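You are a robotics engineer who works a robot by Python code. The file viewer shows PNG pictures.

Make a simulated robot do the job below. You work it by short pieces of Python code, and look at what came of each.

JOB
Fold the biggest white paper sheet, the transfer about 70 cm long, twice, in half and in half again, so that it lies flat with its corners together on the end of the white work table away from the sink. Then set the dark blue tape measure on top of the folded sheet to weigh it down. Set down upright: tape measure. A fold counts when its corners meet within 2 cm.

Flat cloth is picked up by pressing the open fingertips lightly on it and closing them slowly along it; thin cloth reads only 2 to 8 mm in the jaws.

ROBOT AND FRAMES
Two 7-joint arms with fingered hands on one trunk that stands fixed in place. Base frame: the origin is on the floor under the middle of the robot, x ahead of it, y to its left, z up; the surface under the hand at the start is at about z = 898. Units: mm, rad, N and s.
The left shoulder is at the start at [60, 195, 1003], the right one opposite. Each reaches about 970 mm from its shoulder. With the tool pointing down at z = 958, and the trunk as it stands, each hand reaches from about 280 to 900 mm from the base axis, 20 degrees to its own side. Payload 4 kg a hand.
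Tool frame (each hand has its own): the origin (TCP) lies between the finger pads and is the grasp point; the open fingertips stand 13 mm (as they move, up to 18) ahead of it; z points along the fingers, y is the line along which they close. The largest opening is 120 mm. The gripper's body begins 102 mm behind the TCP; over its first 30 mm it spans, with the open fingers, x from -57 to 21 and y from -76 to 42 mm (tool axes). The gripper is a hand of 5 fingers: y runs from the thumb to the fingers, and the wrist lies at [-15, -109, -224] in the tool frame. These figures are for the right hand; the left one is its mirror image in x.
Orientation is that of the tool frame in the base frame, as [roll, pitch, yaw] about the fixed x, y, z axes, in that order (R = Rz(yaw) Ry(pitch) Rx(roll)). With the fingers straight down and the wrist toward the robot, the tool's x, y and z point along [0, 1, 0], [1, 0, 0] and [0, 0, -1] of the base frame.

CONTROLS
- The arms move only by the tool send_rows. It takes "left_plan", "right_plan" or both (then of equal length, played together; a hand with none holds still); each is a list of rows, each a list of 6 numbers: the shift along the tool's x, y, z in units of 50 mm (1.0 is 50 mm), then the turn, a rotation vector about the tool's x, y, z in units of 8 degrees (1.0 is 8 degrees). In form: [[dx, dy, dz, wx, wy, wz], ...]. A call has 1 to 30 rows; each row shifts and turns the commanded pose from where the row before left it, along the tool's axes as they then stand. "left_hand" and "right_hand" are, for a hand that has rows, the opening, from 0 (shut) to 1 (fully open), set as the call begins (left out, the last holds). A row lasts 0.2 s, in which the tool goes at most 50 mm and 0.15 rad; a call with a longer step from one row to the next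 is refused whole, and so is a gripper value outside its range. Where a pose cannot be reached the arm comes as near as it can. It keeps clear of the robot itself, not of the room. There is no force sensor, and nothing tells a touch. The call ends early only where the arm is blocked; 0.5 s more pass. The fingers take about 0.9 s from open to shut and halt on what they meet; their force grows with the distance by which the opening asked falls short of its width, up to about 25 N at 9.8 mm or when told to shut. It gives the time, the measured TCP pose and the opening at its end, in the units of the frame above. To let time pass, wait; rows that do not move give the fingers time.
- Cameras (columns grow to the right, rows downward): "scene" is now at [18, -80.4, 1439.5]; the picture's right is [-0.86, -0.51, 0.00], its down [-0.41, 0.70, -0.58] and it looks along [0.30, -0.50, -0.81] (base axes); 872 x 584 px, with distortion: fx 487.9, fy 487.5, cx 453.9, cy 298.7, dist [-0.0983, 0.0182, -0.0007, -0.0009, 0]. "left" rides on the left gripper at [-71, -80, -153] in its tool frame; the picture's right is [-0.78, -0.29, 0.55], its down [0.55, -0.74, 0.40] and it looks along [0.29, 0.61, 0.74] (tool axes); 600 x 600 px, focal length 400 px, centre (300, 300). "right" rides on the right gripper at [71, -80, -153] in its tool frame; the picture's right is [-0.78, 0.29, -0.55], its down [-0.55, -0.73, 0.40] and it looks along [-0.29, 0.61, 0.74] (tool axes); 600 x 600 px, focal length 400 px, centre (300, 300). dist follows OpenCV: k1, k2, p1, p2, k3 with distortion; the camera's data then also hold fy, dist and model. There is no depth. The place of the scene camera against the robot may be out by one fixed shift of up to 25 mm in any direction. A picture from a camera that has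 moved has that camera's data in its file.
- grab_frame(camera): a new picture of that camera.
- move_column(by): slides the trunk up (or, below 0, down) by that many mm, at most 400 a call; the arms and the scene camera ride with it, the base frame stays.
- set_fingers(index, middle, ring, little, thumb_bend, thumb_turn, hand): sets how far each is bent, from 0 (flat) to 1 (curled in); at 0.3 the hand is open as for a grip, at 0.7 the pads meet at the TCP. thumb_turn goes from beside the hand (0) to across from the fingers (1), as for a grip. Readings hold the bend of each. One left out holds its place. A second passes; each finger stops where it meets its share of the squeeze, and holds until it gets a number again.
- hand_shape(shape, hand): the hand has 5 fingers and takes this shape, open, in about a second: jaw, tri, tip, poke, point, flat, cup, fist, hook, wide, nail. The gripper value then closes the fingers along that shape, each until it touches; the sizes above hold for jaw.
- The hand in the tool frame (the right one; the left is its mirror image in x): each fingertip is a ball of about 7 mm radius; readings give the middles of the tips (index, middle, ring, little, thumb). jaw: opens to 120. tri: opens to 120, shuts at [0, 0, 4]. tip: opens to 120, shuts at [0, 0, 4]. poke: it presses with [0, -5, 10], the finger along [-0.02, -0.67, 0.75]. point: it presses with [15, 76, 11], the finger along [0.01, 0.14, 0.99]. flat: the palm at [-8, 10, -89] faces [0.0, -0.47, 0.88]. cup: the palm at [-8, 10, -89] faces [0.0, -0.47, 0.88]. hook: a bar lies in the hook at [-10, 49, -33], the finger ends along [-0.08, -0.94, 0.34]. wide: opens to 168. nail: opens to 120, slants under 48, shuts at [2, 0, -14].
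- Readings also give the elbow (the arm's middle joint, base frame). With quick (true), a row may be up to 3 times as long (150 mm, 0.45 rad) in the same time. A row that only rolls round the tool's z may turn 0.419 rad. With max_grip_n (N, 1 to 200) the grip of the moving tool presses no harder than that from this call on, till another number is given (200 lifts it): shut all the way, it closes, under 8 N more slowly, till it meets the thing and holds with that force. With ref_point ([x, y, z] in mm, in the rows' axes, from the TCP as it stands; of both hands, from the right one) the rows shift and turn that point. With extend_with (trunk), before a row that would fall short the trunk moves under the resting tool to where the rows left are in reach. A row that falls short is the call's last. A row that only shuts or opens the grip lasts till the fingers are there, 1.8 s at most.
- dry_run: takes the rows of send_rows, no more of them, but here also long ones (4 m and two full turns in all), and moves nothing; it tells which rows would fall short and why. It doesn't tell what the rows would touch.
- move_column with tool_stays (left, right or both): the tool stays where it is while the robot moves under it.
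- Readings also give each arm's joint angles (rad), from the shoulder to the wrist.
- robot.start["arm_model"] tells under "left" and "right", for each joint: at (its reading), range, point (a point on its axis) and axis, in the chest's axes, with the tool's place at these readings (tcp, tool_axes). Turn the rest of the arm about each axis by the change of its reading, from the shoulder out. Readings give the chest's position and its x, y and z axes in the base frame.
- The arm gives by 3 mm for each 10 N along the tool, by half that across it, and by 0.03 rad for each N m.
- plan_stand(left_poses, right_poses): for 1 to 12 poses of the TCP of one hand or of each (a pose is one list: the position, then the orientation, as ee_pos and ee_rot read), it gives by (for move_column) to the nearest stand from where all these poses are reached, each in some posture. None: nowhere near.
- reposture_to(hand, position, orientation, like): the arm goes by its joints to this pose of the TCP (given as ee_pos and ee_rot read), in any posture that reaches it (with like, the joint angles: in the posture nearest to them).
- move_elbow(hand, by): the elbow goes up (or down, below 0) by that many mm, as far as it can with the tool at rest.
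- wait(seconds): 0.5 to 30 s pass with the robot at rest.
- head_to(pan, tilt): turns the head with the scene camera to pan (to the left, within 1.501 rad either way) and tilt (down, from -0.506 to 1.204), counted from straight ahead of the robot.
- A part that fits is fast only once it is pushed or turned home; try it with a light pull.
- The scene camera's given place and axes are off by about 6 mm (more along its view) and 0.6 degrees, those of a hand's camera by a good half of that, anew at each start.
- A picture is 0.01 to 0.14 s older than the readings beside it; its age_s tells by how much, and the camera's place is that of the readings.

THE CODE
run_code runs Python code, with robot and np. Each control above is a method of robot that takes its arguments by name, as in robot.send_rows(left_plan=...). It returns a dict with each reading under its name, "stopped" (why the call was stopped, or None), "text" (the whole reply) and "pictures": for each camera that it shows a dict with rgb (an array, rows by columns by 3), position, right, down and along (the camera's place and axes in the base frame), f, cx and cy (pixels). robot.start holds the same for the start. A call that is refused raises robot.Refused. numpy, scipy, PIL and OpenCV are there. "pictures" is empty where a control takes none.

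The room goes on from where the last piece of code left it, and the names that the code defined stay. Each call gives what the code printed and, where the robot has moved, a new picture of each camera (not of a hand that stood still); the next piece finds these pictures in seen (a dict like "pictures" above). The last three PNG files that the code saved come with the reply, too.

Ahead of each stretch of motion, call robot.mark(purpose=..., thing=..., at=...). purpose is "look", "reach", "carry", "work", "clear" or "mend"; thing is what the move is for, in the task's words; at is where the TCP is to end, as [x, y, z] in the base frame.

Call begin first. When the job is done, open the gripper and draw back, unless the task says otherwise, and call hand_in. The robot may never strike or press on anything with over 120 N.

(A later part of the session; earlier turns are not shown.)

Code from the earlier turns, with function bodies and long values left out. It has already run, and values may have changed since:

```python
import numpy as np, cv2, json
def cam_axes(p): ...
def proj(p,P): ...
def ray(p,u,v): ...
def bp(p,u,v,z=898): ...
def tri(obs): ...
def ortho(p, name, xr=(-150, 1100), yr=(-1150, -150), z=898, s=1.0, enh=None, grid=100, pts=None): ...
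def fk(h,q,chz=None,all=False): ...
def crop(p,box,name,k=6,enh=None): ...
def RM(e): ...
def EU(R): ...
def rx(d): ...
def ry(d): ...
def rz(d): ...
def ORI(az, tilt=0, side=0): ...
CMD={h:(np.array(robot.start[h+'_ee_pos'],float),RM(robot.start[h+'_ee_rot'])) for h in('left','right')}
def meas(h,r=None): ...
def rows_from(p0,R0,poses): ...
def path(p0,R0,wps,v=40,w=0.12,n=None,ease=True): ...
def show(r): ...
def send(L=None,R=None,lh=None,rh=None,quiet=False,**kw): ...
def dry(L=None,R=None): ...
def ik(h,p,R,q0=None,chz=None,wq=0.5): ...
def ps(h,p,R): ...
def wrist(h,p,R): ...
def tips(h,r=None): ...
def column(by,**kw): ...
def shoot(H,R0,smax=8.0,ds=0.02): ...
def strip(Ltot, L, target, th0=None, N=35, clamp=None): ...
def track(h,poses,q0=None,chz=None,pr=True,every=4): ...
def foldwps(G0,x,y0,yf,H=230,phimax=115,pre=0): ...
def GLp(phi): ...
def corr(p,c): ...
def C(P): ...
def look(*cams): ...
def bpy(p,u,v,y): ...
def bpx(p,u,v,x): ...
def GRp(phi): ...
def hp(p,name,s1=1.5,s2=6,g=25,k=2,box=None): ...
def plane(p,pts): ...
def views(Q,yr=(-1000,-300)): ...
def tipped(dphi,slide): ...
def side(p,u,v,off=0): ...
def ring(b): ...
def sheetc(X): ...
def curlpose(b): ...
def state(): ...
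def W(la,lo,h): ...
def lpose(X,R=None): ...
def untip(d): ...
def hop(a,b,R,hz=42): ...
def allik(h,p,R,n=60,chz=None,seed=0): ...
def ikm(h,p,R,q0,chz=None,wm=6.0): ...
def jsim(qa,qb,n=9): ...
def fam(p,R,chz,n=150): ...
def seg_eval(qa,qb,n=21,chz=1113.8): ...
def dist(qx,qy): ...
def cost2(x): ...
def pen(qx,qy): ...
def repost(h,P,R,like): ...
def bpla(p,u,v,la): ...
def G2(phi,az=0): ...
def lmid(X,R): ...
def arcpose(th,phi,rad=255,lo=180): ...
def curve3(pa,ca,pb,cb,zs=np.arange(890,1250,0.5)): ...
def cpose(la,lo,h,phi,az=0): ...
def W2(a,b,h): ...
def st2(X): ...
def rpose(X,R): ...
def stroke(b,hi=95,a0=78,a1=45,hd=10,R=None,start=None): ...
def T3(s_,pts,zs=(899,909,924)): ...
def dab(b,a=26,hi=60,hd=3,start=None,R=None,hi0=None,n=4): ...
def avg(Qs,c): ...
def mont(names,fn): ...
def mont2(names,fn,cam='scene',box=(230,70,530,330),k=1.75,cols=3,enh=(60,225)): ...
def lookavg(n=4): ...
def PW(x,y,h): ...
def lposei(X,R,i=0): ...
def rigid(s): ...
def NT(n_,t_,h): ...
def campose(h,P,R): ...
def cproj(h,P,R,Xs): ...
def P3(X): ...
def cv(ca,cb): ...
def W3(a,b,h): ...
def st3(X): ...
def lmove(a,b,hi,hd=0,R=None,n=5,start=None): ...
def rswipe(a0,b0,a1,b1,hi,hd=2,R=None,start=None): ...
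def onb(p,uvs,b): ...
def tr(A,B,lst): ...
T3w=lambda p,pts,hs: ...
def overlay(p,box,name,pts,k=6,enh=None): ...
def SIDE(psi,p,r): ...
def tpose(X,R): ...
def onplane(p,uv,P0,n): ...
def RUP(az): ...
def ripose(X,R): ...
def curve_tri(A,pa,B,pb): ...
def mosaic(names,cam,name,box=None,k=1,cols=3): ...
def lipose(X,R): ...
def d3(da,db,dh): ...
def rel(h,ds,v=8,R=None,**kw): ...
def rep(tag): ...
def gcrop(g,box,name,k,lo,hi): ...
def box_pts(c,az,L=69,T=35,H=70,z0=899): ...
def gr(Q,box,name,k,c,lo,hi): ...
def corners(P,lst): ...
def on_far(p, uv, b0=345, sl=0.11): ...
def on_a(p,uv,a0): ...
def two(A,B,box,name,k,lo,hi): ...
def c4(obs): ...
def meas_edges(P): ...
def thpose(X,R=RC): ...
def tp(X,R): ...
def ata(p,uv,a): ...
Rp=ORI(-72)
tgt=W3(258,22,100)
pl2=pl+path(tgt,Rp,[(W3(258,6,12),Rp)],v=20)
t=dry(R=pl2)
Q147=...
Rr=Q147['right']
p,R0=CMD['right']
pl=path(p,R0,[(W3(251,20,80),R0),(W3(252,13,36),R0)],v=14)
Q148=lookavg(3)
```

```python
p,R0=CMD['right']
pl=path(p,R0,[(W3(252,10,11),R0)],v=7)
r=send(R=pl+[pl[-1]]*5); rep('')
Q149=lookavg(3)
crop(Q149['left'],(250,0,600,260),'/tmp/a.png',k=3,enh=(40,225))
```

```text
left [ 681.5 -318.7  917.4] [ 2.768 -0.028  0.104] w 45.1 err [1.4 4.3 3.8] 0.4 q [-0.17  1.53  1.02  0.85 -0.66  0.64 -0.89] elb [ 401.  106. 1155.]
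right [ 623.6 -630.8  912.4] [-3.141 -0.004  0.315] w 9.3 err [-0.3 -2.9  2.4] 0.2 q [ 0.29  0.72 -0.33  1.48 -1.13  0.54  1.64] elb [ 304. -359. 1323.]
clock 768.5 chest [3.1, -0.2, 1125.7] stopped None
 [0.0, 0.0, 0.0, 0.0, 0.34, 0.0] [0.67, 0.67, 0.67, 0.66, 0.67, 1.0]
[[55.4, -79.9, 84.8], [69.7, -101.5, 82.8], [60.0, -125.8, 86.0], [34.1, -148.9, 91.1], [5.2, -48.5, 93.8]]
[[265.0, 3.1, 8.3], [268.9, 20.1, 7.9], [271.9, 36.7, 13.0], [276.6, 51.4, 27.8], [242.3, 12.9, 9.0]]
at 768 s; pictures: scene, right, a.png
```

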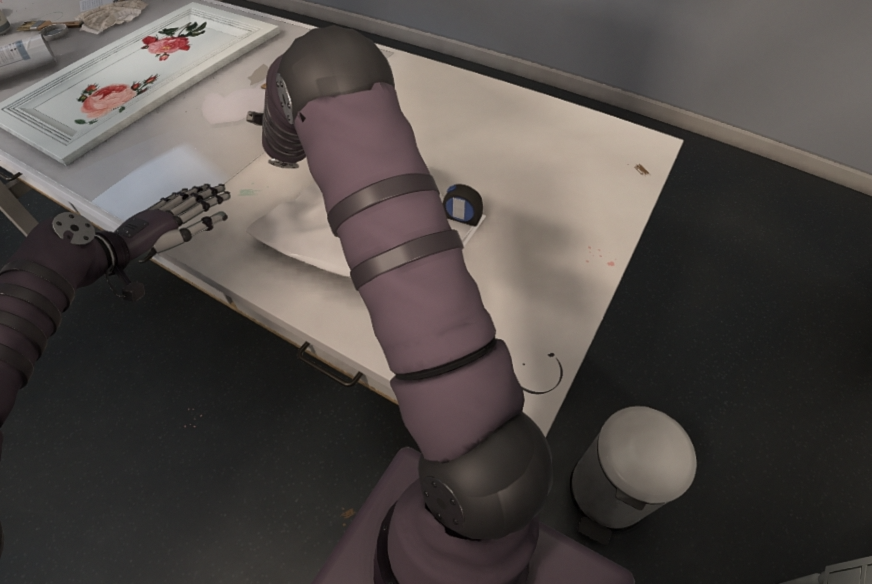

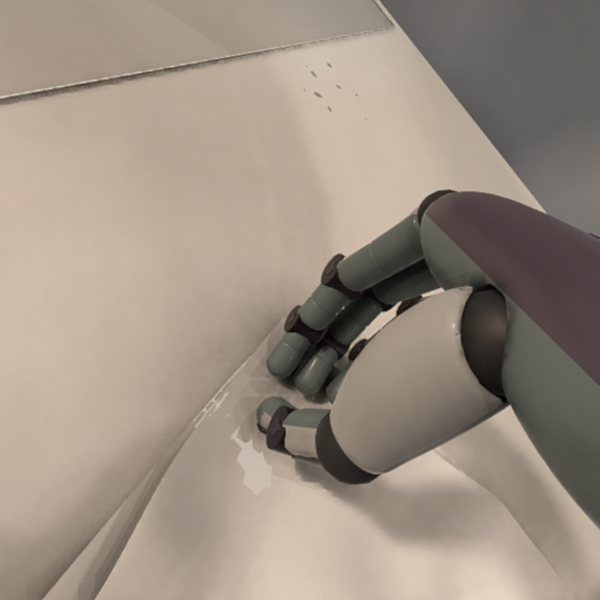

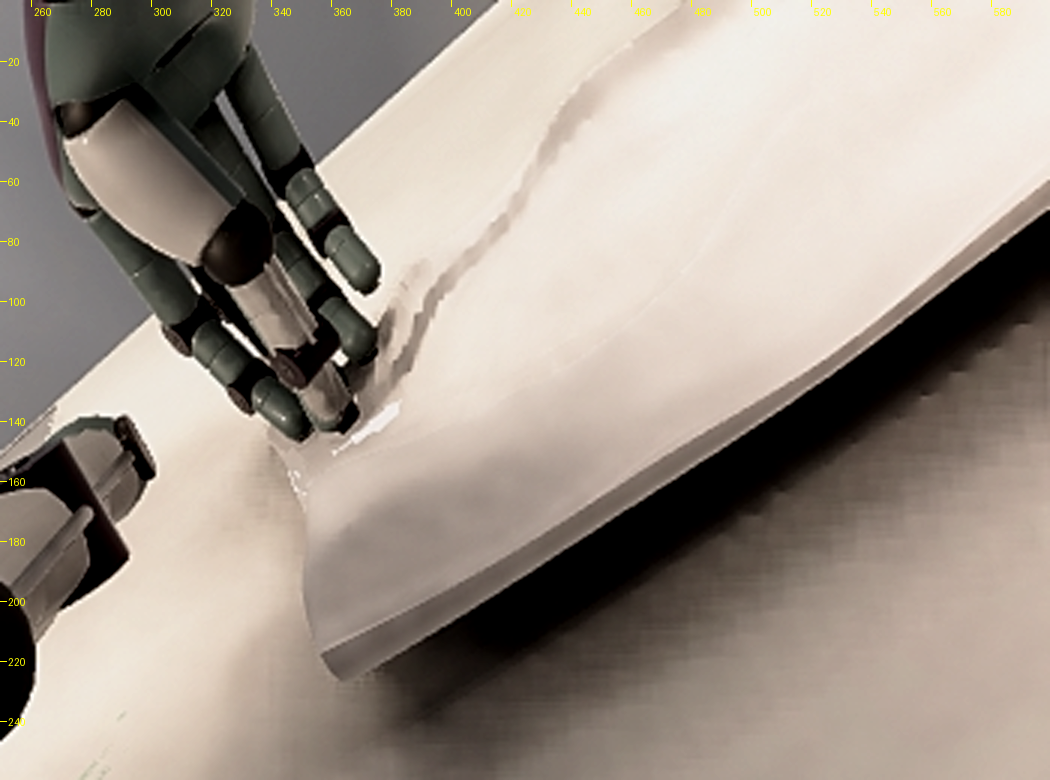

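```python
p,R0=CMD['right']
robot.mark(purpose='clear',thing='white paper sheet',at=W3(252,18,110).tolist())
pl=path(p,R0,[(W3(252,12,35),R0),(W3(252,18,110),R0)],v=14)
r=send(R=pl); rep('')
Q150=lookavg(3)
crop(Q150['left'],(250,0,600,260),'/tmp/a.png',k=3,enh=(40,225))
```

```text
left [ 681.6 -318.8  917.4] [ 2.768 -0.028  0.104] w 45.1 err [1.5 4.2 3.8] 0.4 q [-0.17  1.52  1.02  0.85 -0.66  0.64 -0.89] elb [ 401.  106. 1155.]
right [ 616.9 -630.2 1009.9] [-3.141 -0.004  0.315] w 8.7 err [ 0.9 -0.9  0.9] 0.2 q [ 0.27  0.56 -0.26  1.46 -1.01  0.7   1.44] elb [ 268. -353. 1365.]
clock 770.7 chest [3.3, -0.4, 1125.7] stopped None
 [0.0, 0.0, 0.0, 0.0, 0.34, 0.0] [0.67, 0.67, 0.67, 0.66, 0.67, 1.0]
[[55.6, -80.0, 84.8], [69.8, -101.6, 82.8], [60.1, -125.8, 86.0], [34.2, -149.0, 91.1], [5.3, -48.6, 93.8]]
[[263.3, 9.6, 105.8], [265.9, 26.0, 105.8], [270.1, 43.2, 110.5], [274.8, 57.9, 125.3], [240.5, 19.4, 106.5]]
at 771 s; pictures: scene, right, a.png
```

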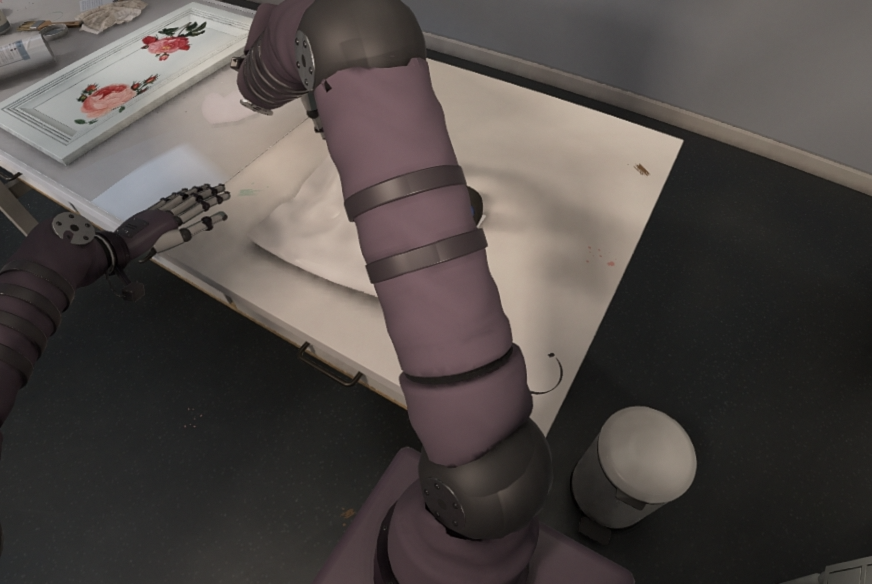

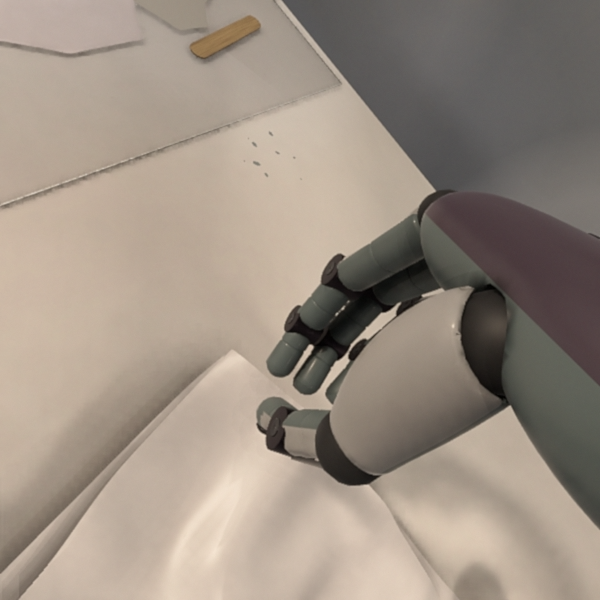

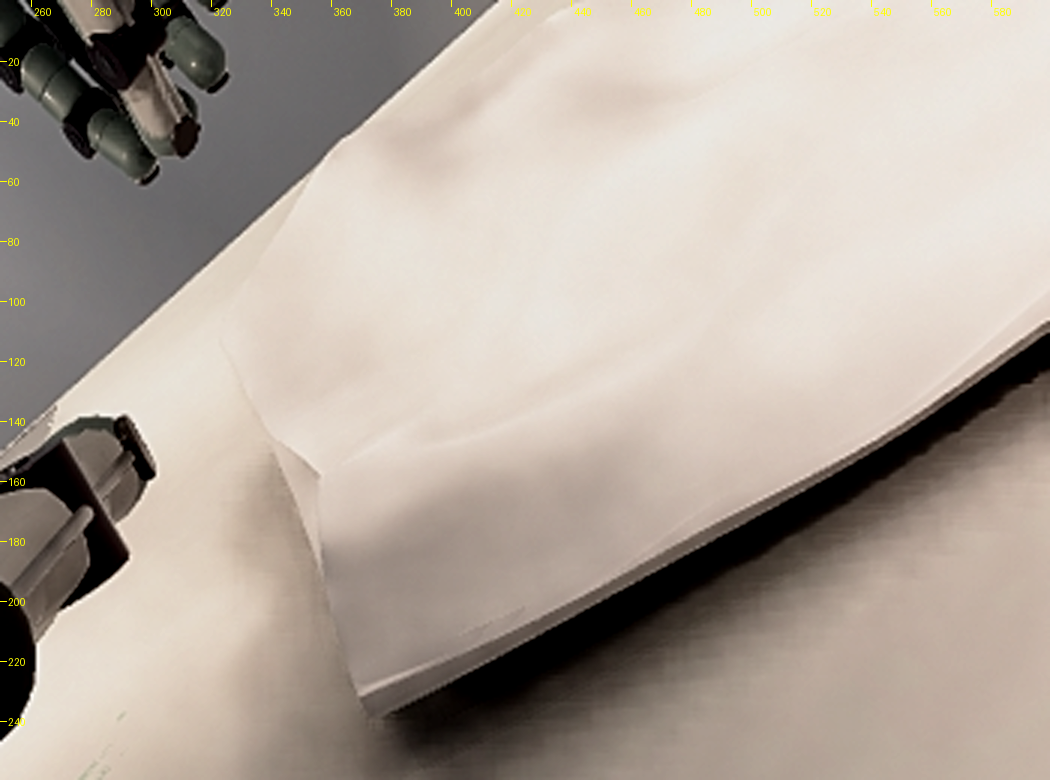

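```python
Q=lookavg(8); Q150=Q
crop(Q['left'],(300,20,440,200),'/tmp/a.png',k=6,enh=(165,215))
crop(Q['right'],(0,320,480,600),'/tmp/b.png',k=3,enh=(110,225))
tr(Q['right'],Q['left'],[('top tip',(234,349),(322,110))])
for a in (255,265,275): print('ridge',ata(Q['left'],(363,46),a))
```

```text
top tip [289.   -1.3  44.6] [[3.0, 2.3], [-1.5, 1.8]]
ridge [255.   62.2  68.2]
ridge [265.   64.4  66.9]
ridge [275.   66.7  65.5]
at 771 s; pictures: a.png, b.png
```

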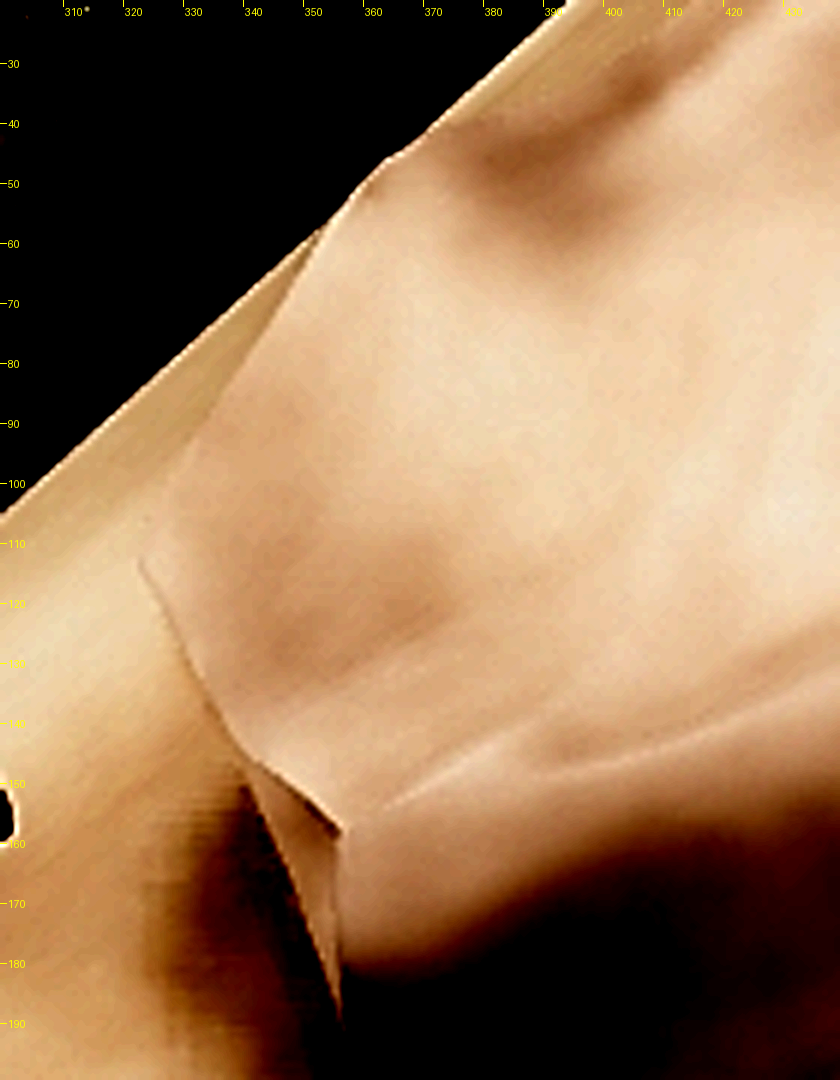

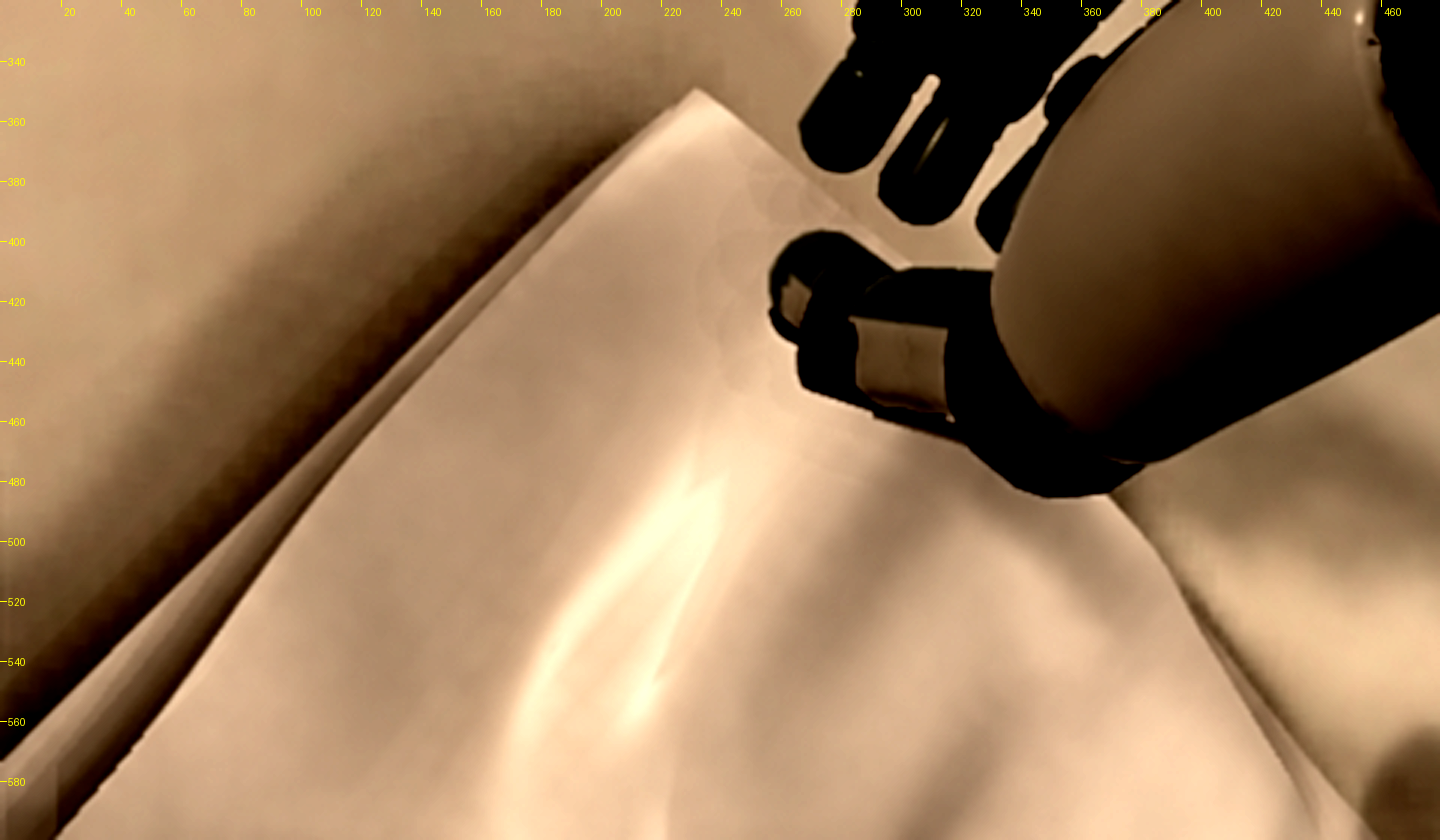

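```python
p,R0=CMD['right']
Rp=ORI(-88)
top=W3(217,6,68)
pl=path(p,R0,[(W3(225,8,92),ORI(-85)),(top,Rp)],v=14,w=0.08)
pl2=pl+path(top,Rp,[(W3(217,0,11),Rp)],v=20)
t=dry(R=pl2); print(len(pl),t)
if 'every row' in t:
    robot.mark(purpose='work',thing='white paper sheet',at=W3(217,0,11).tolist())
    r=send(R=pl,rh=0.55); rep('')
    Q151=lookavg(3)
    Rr=Q151['right']
    T3w(Rr,[('x',(100,470))],[30])
```

```text
6 every row is in reach
right fingertips at the last pose, as now bent (base frame): [[635.0, -605.0, 906.0], [618.0, -605.0, 906.0], [601.0, -607.0, 911.0], [586.0, -611.0, 926.0], [628.0, -580.0, 907.0]]
left [ 681.5 -318.8  917.4] [ 2.768 -0.028  0.104] w 45.1 err [1.4 4.2 3.8] 0.4 q [-0.17  1.52  1.02  0.86 -0.66  0.64 -0.89] elb [ 401.  111. 1150.]
right [ 622.7 -593.4  969.8] [-3.139 -0.004  0.037] w 63.8 err [ 0.9 -0.7  2.8] 0.3 q [ 0.18  0.66 -0.3   1.45 -1.01  0.86  1.77] elb [ 299. -334. 1346.]
clock 772.3 chest [3.1, -3.7, 1122.6] stopped None
 [0.0, 0.0, 0.0, 0.0, 0.34, 0.0] [0.48, 0.48, 0.48, 0.48, 0.49, 1.0]
[[55.5, -79.9, 84.8], [69.8, -101.5, 82.8], [60.1, -125.7, 86.0], [34.2, -148.9, 91.1], [5.3, -48.5, 93.8]]
[[258.3, 4.3, 65.2], [256.2, 21.2, 65.6], [253.4, 38.2, 69.7], [254.8, 54.0, 85.4], [178.2, 0.2, 67.4]]
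x [[170.0, -51.0, 30.0]]
at 772 s; pictures: scene, right
```

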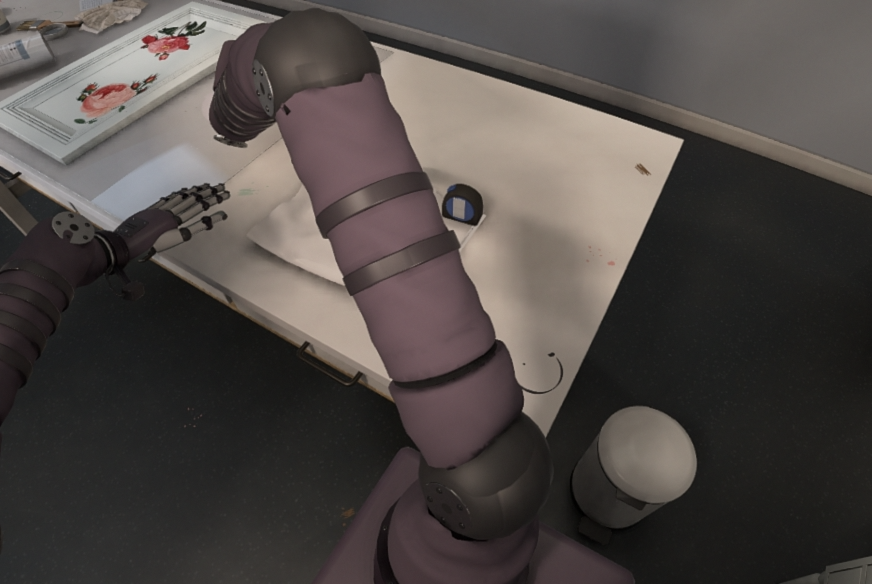

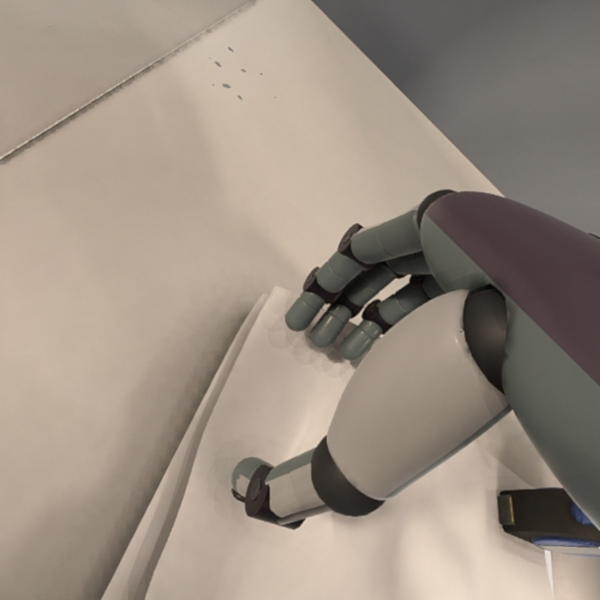

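```python
Rr=Q151['right']
crop(Rr,(90,270,330,600),'/tmp/a.png',k=3,enh=(110,225))
tr(Rr,Q150['right'],[('top tip',(275,286),(232,348.5)),('bot tip',(264,293),(225,355))])
T3w(Rr,[('bot tip',(264,293))],[20,25,30,35,40])
T3w(Rr,[('top c',(215,405)),('top c2',(175,510)),('top c3',(146,598))],[20,30,40])
T3w(Rr,[('bot c',(200,400)),('bot c2',(150,500)),('bot c3',(102,598))],[10,20,30])
```

```text
top tip [289.4  -3.4  40.4] [[-0.5, -2.4], [-0.0, 2.4]]
bot tip [292.7  -2.3  23.4] [[-0.3, -1.2], [0.0, 1.2]]
bot tip [[294.0, -1.0, 20.0], [291.0, -2.0, 25.0], [287.0, -4.0, 30.0], [284.0, -6.0, 35.0], [280.0, -8.0, 40.0]]
top c [[215.0, -10.0, 20.0], [212.0, -13.0, 30.0], [208.0, -16.0, 40.0]]
top c2 [[164.0, -13.0, 20.0], [163.0, -16.0, 30.0], [162.0, -19.0, 40.0]]
top c3 [[131.0, -13.0, 20.0], [132.0, -16.0, 30.0], [133.0, -19.0, 40.0]]
bot c [[218.0, -15.0, 10.0], [214.0, -18.0, 20.0], [211.0, -21.0, 30.0]]
bot c2 [[166.0, -23.0, 10.0], [165.0, -25.0, 20.0], [164.0, -28.0, 30.0]]
bot c3 [[128.0, -28.0, 10.0], [129.0, -30.0, 20.0], [130.0, -32.0, 30.0]]
at 772 s; pictures: a.png
```

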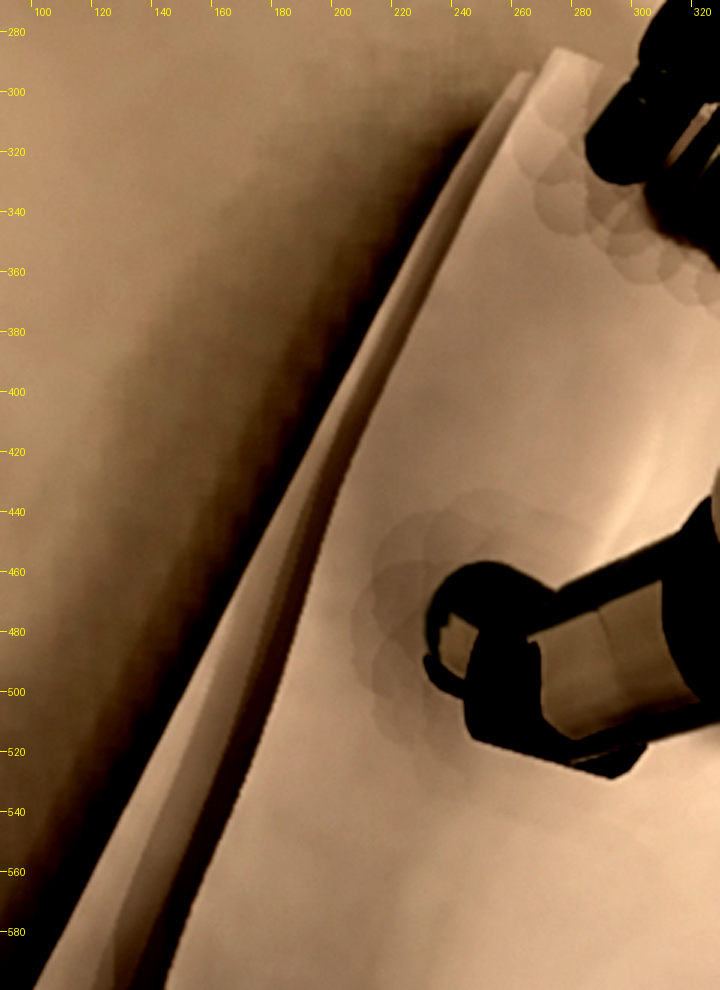

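```python
p,R0=CMD['right']
pl=path(p,R0,[(W3(217,2,45),R0),(W3(217,-1,10),R0)],v=9)
r=send(R=pl+[pl[-1]]*4); rep('')
Q152=lookavg(2)
if not r['stopped']:
    p,R0=CMD['right']
    robot.mark(purpose='clear',thing='white paper sheet',at=W3(225,10,105).tolist())
    r=send(R=path(p,R0,[(W3(217,0,35),R0),(W3(225,10,105),R0)],v=16)); rep('')
    Q153=lookavg(8)
    two(Q152['left'],Q153['left'],(290,0,600,260),'/tmp/a.png',3,90,225)
    crop(Q153['left'],(300,20,440,200),'/tmp/b.png',k=6,enh=(165,215))
```

```text
left [ 681.4 -318.7  917.4] [ 2.768 -0.028  0.104] w 45.1 err [1.3 4.3 3.8] 0.4 q [-0.17  1.52  1.02  0.85 -0.66  0.64 -0.89] elb [ 403.  108. 1152.]
right [ 629.5 -593.9  912.3] [-3.141e+00 -2.000e-03  3.500e-02] w 61.9 err [ 0.8 -2.4  3.3] 0.1 q [ 0.19  0.77 -0.34  1.44 -1.04  0.77  1.86] elb [ 322. -334. 1317.]
clock 775.3 chest [2.8, -3.4, 1122.6] stopped None
 [0.0, 0.0, 0.0, 0.0, 0.34, 0.0] [0.51, 0.49, 0.52, 0.53, 0.49, 1.0]
[[55.4, -79.8, 84.8], [69.6, -101.4, 82.8], [60.0, -125.7, 86.0], [34.1, -148.8, 91.1], [5.2, -48.4, 93.8]]
[[256.5, -3.0, 9.1], [256.5, 15.5, 9.2], [249.7, 31.2, 13.1], [249.5, 46.3, 28.0], [181.5, -6.6, 9.3]]
left [ 681.6 -318.8  917.3] [ 2.768 -0.028  0.104] w 45.1 err [1.5 4.2 3.7] 0.4 q [-0.17  1.52  1.02  0.86 -0.66  0.64 -0.89] elb [ 403.  108. 1152.]
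right [ 621.  -603.7 1005. ] [-3.138e+00 -1.000e-03  3.800e-02] w 64.2 err [ 1.8 -2.4  1. ] 0.3 q [ 0.17  0.63 -0.31  1.4  -0.96  0.91  1.68] elb [ 292. -335. 1358.]
clock 777.5 chest [3.0, -3.7, 1122.6] stopped None
 [0.0, 0.0, 0.0, 0.0, 0.34, 0.0] [0.48, 0.48, 0.48, 0.48, 0.49, 1.0]
[[55.6, -80.0, 84.7], [69.8, -101.6, 82.7], [60.1, -125.8, 85.9], [34.2, -149.0, 91.0], [5.3, -48.6, 93.7]]
[[267.9, 7.9, 100.9], [265.2, 24.5, 100.3], [263.3, 41.8, 106.2], [264.1, 57.0, 120.9], [187.1, 2.9, 102.0]]
at 778 s; pictures: scene, right, a.png, b.png
```

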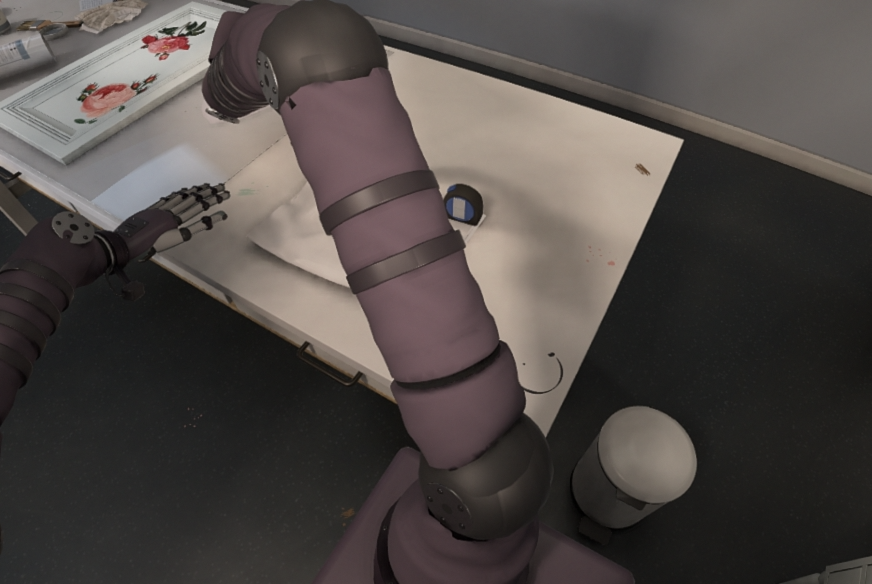

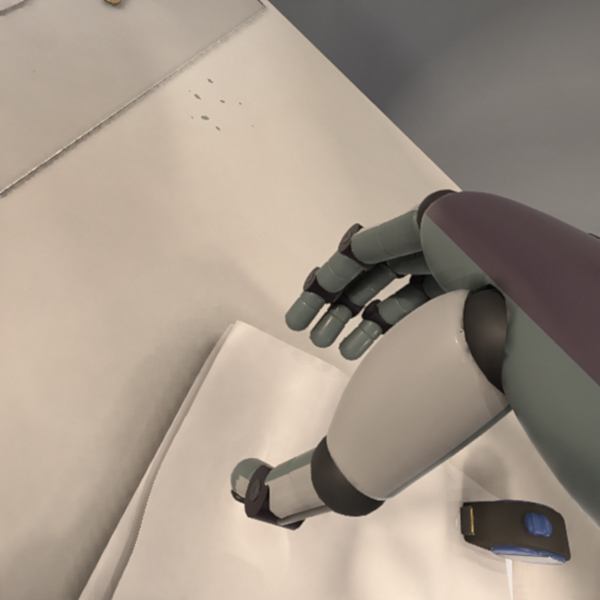

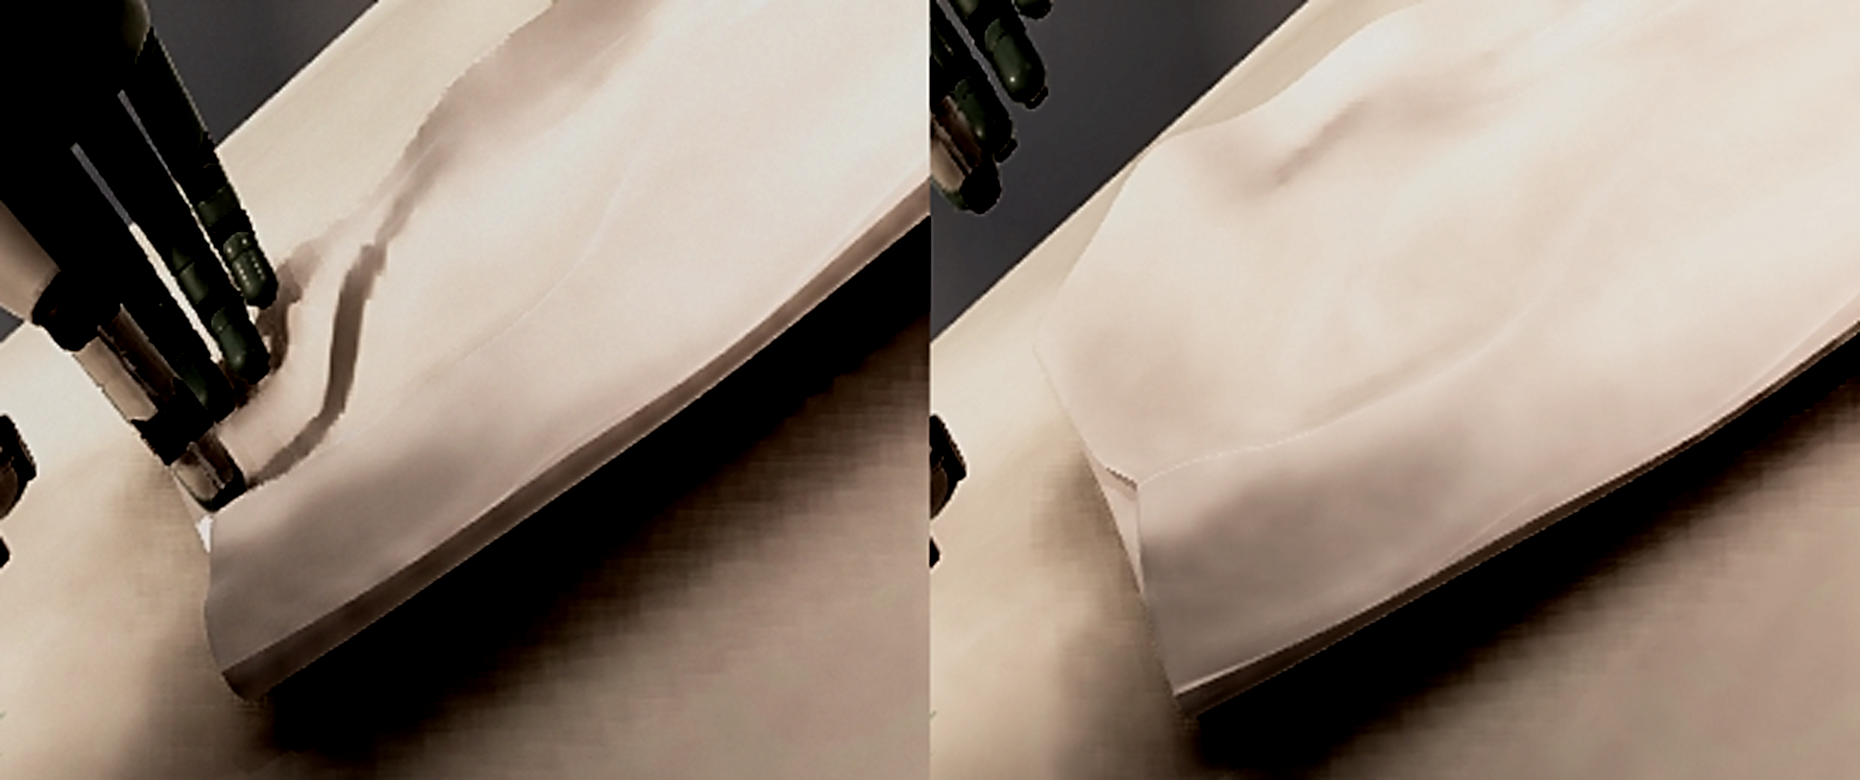

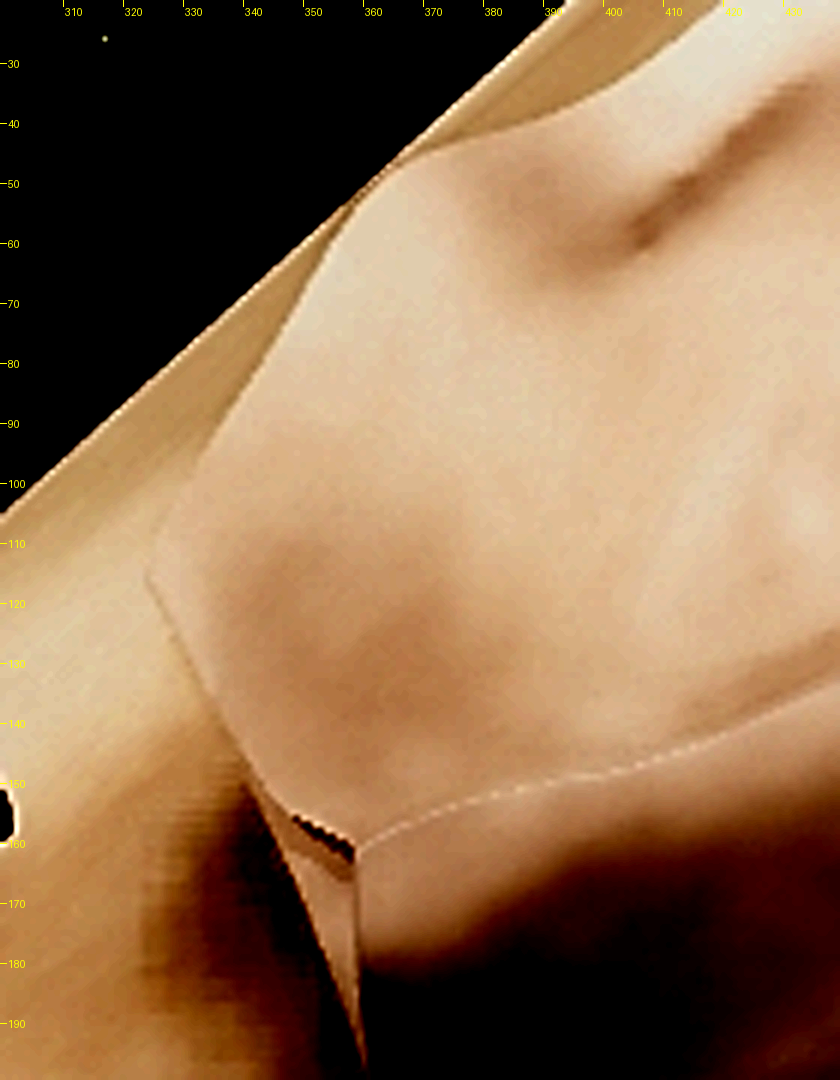

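```python
pr,Rr0=CMD['right']; plf,Rl0=CMD['left']
endR=(W3(345,425,135),ORI(-18))
plR=path(pr,Rr0,[(W3(240,90,150),ORI(-78)),(W3(290,300,160),ORI(-48)),endR],v=42,w=0.11)
endL=(np.array([560.,-150.,1000.]),Rl0)
plL=path(plf,Rl0,[(plf+np.array([-25,50,40.]),Rl0),endL],n=len(plR))
t=dry(L=plL,R=plR); print(len(plR),t)
```

```text
14 every row is in reach
left fingertips at the last pose, as now bent (base frame): [[557.0, -246.0, 1070.0], [581.0, -256.0, 1069.0], [603.0, -243.0, 1071.0], [622.0, -213.0, 1077.0], [518.0, -202.0, 1079.0]]
right fingertips at the last pose, as now bent (base frame): [[272.0, -800.0, 1030.0], [267.0, -816.0, 1030.0], [262.0, -832.0, 1035.0], [260.0, -847.0, 1050.0], [194.0, -781.0, 1030.0]]
at 778 s; pictures: scene
```

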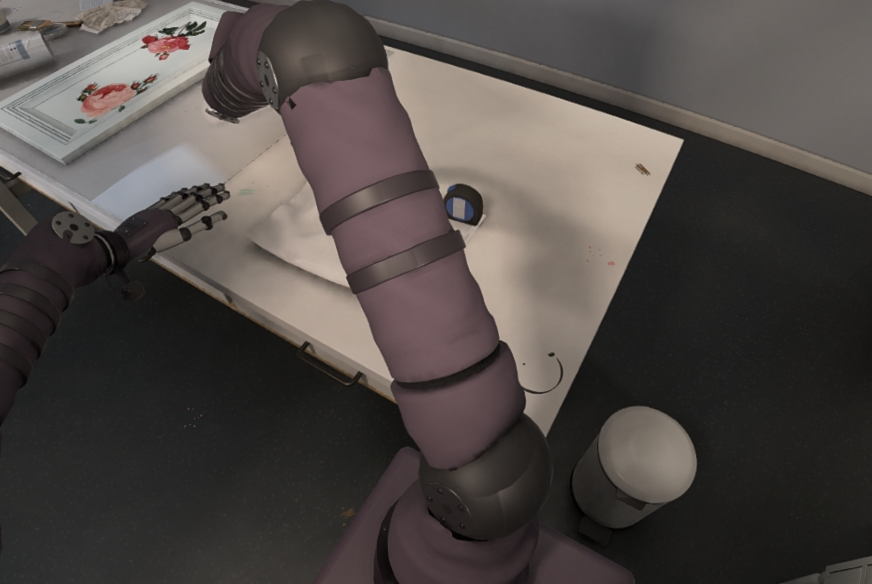

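```python
Rt=np.array([[-0.78,0.29,-0.55],[-0.55,-0.73,0.40],[-0.29,0.61,0.74]])
def pred(p,R,X):
    c=p+R@np.array([71,-80,-153.]); d=Rt@(R.T@(X-c)); return (300+400*d[0]/d[2]).round(),(300+400*d[1]/d[2]).round()
for az,pos in [(-18,(345,425,135)),(-8,(350,430,135)),(0,(365,440,135))]:
    p=W3(*pos);R=ORI(az); print(az,np.round(st3(p+R@np.array([71,-80,-153.]))),pred(p,R,W3(248,330,3)),pred(p,R,W3(290,-3,35)),pred(p,R,W3(230,293,66)))
endR=(W3(365,440,135),ORI(0))
plR=path(pr,Rr0,[(W3(240,90,150),ORI(-76)),(W3(295,300,160),ORI(-38)),endR],v=42,w=0.11)
plL=path(plf,Rl0,[(plf+np.array([-25,50,40.]),Rl0),endL],n=len(plR))
t=dry(L=plL,R=plR); print(len(plR),t)
if 'every row' in t:
    robot.mark(purpose='clear',thing='white paper sheet',at=endR[0].tolist())
    r=send(L=plL,R=plR,lh=1.0,rh=1.0); rep('')
    Q154=lookavg(8)
    crop(Q154['scene'],(235,110,510,340),'/tmp/a.png',k=4,enh=(30,220))
```

```text
-18 [245. 462. 288.] (np.float64(46.0), np.float64(293.0)) (np.float64(147.0), np.float64(-13.0)) (np.float64(27.0), np.float64(182.0))
-8 [258. 484. 288.] (np.float64(74.0), np.float64(269.0)) (np.float64(213.0), np.float64(19.0)) (np.float64(74.0), np.float64(162.0))
0 [281. 506. 288.] (np.float64(87.0), np.float64(241.0)) (np.float64(253.0), np.float64(37.0)) (np.float64(98.0), np.float64(138.0))
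16 every row is in reach
left fingertips at the last pose, as now bent (base frame): [[557.0, -246.0, 1070.0], [581.0, -256.0, 1069.0], [603.0, -243.0, 1071.0], [622.0, -213.0, 1077.0], [518.0, -202.0, 1079.0]]
right fingertips at the last pose, as now bent (base frame): [[261.0, -810.0, 1030.0], [261.0, -827.0, 1030.0], [261.0, -844.0, 1035.0], [264.0, -859.0, 1050.0], [180.0, -816.0, 1030.0]]
left [ 560.2 -144.2 1002.8] [ 2.767 -0.03   0.105] w 0.0 err [0.2 5.8 2.8] 0.3 q [ 0.31  0.91  1.01  1.83 -0.44  0.36 -0.8 ] elb [ 348.  321. 1295.]
right [ 219.8 -815.6 1034. ] [-3.138e+00  1.000e-03  1.569e+00] w 111.6 err [-0.3 -1.7  0. ] 0.2 q [ 1.38  0.49 -0.01  0.94  0.6   1.3  -1.54] elb [  96. -480. 1335.]
clock 781.3 chest [1.7, -1.6, 1124.7] stopped None
 [0.0, 0.0, 0.0, 0.0, 0.34, 0.0] [0.3, 0.3, 0.3, 0.31, 0.36, 1.0]
[[-137.5, 9.3, 170.3], [-123.3, -12.3, 168.3], [-133.0, -36.6, 171.6], [-159.0, -59.7, 176.7], [-187.8, 40.8, 179.1]]
[[373.0, 373.9, 130.9], [389.6, 376.4, 129.7], [406.7, 378.6, 134.7], [420.6, 381.3, 152.2], [355.2, 506.2, 134.5]]
at 784 s; pictures: scene, right, left, a.png
```

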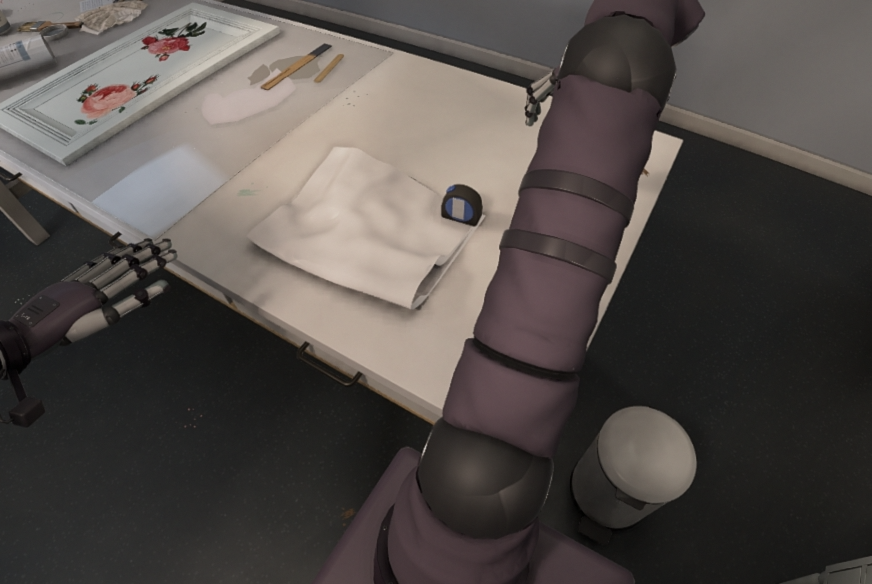

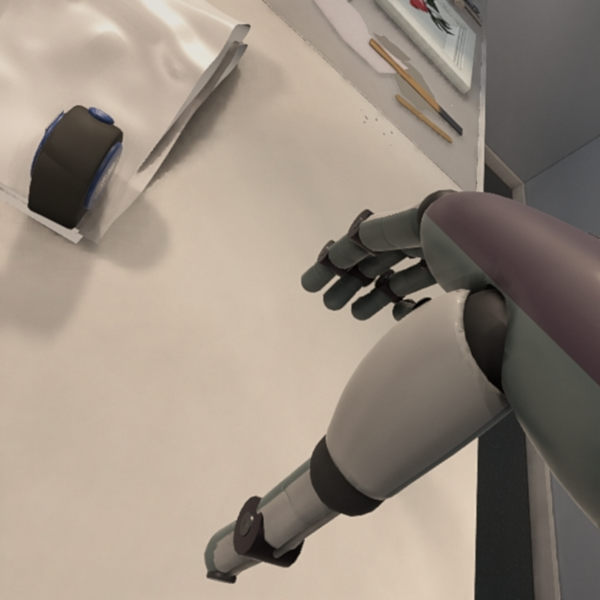

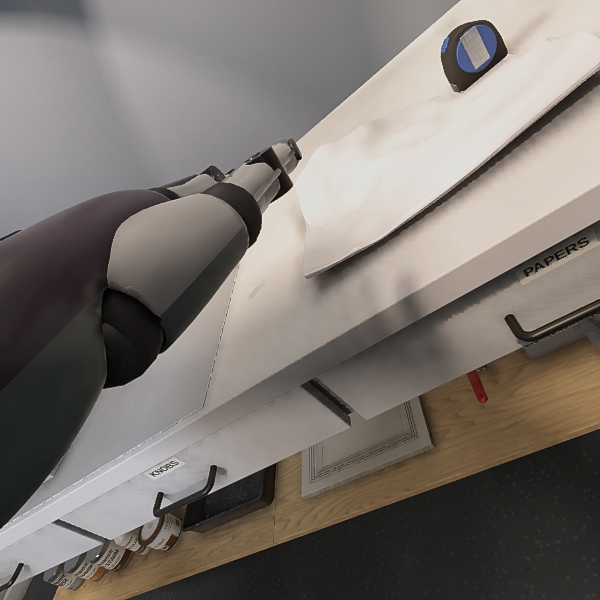

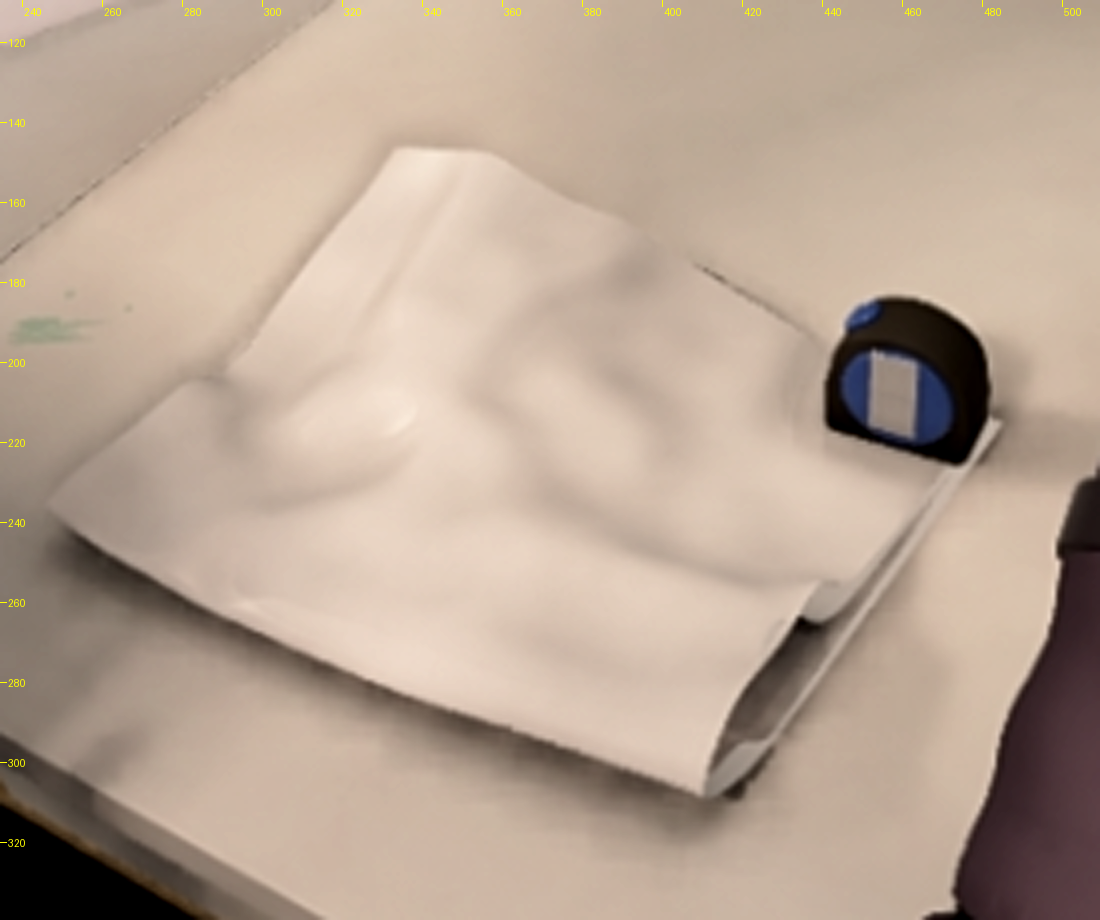

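```python
Q=lookavg(12); Q155=Q
crop(Q['right'],(30,180,140,270),'/tmp/a.png',k=10,enh=(130,225))
crop(Q['right'],(170,10,270,110),'/tmp/b.png',k=9,enh=(70,225))
crop(Q['right'],(0,60,200,270),'/tmp/c.png',k=5,enh=(20,225))
```

```text
at 790 s; pictures: a.png, b.png, c.png
```

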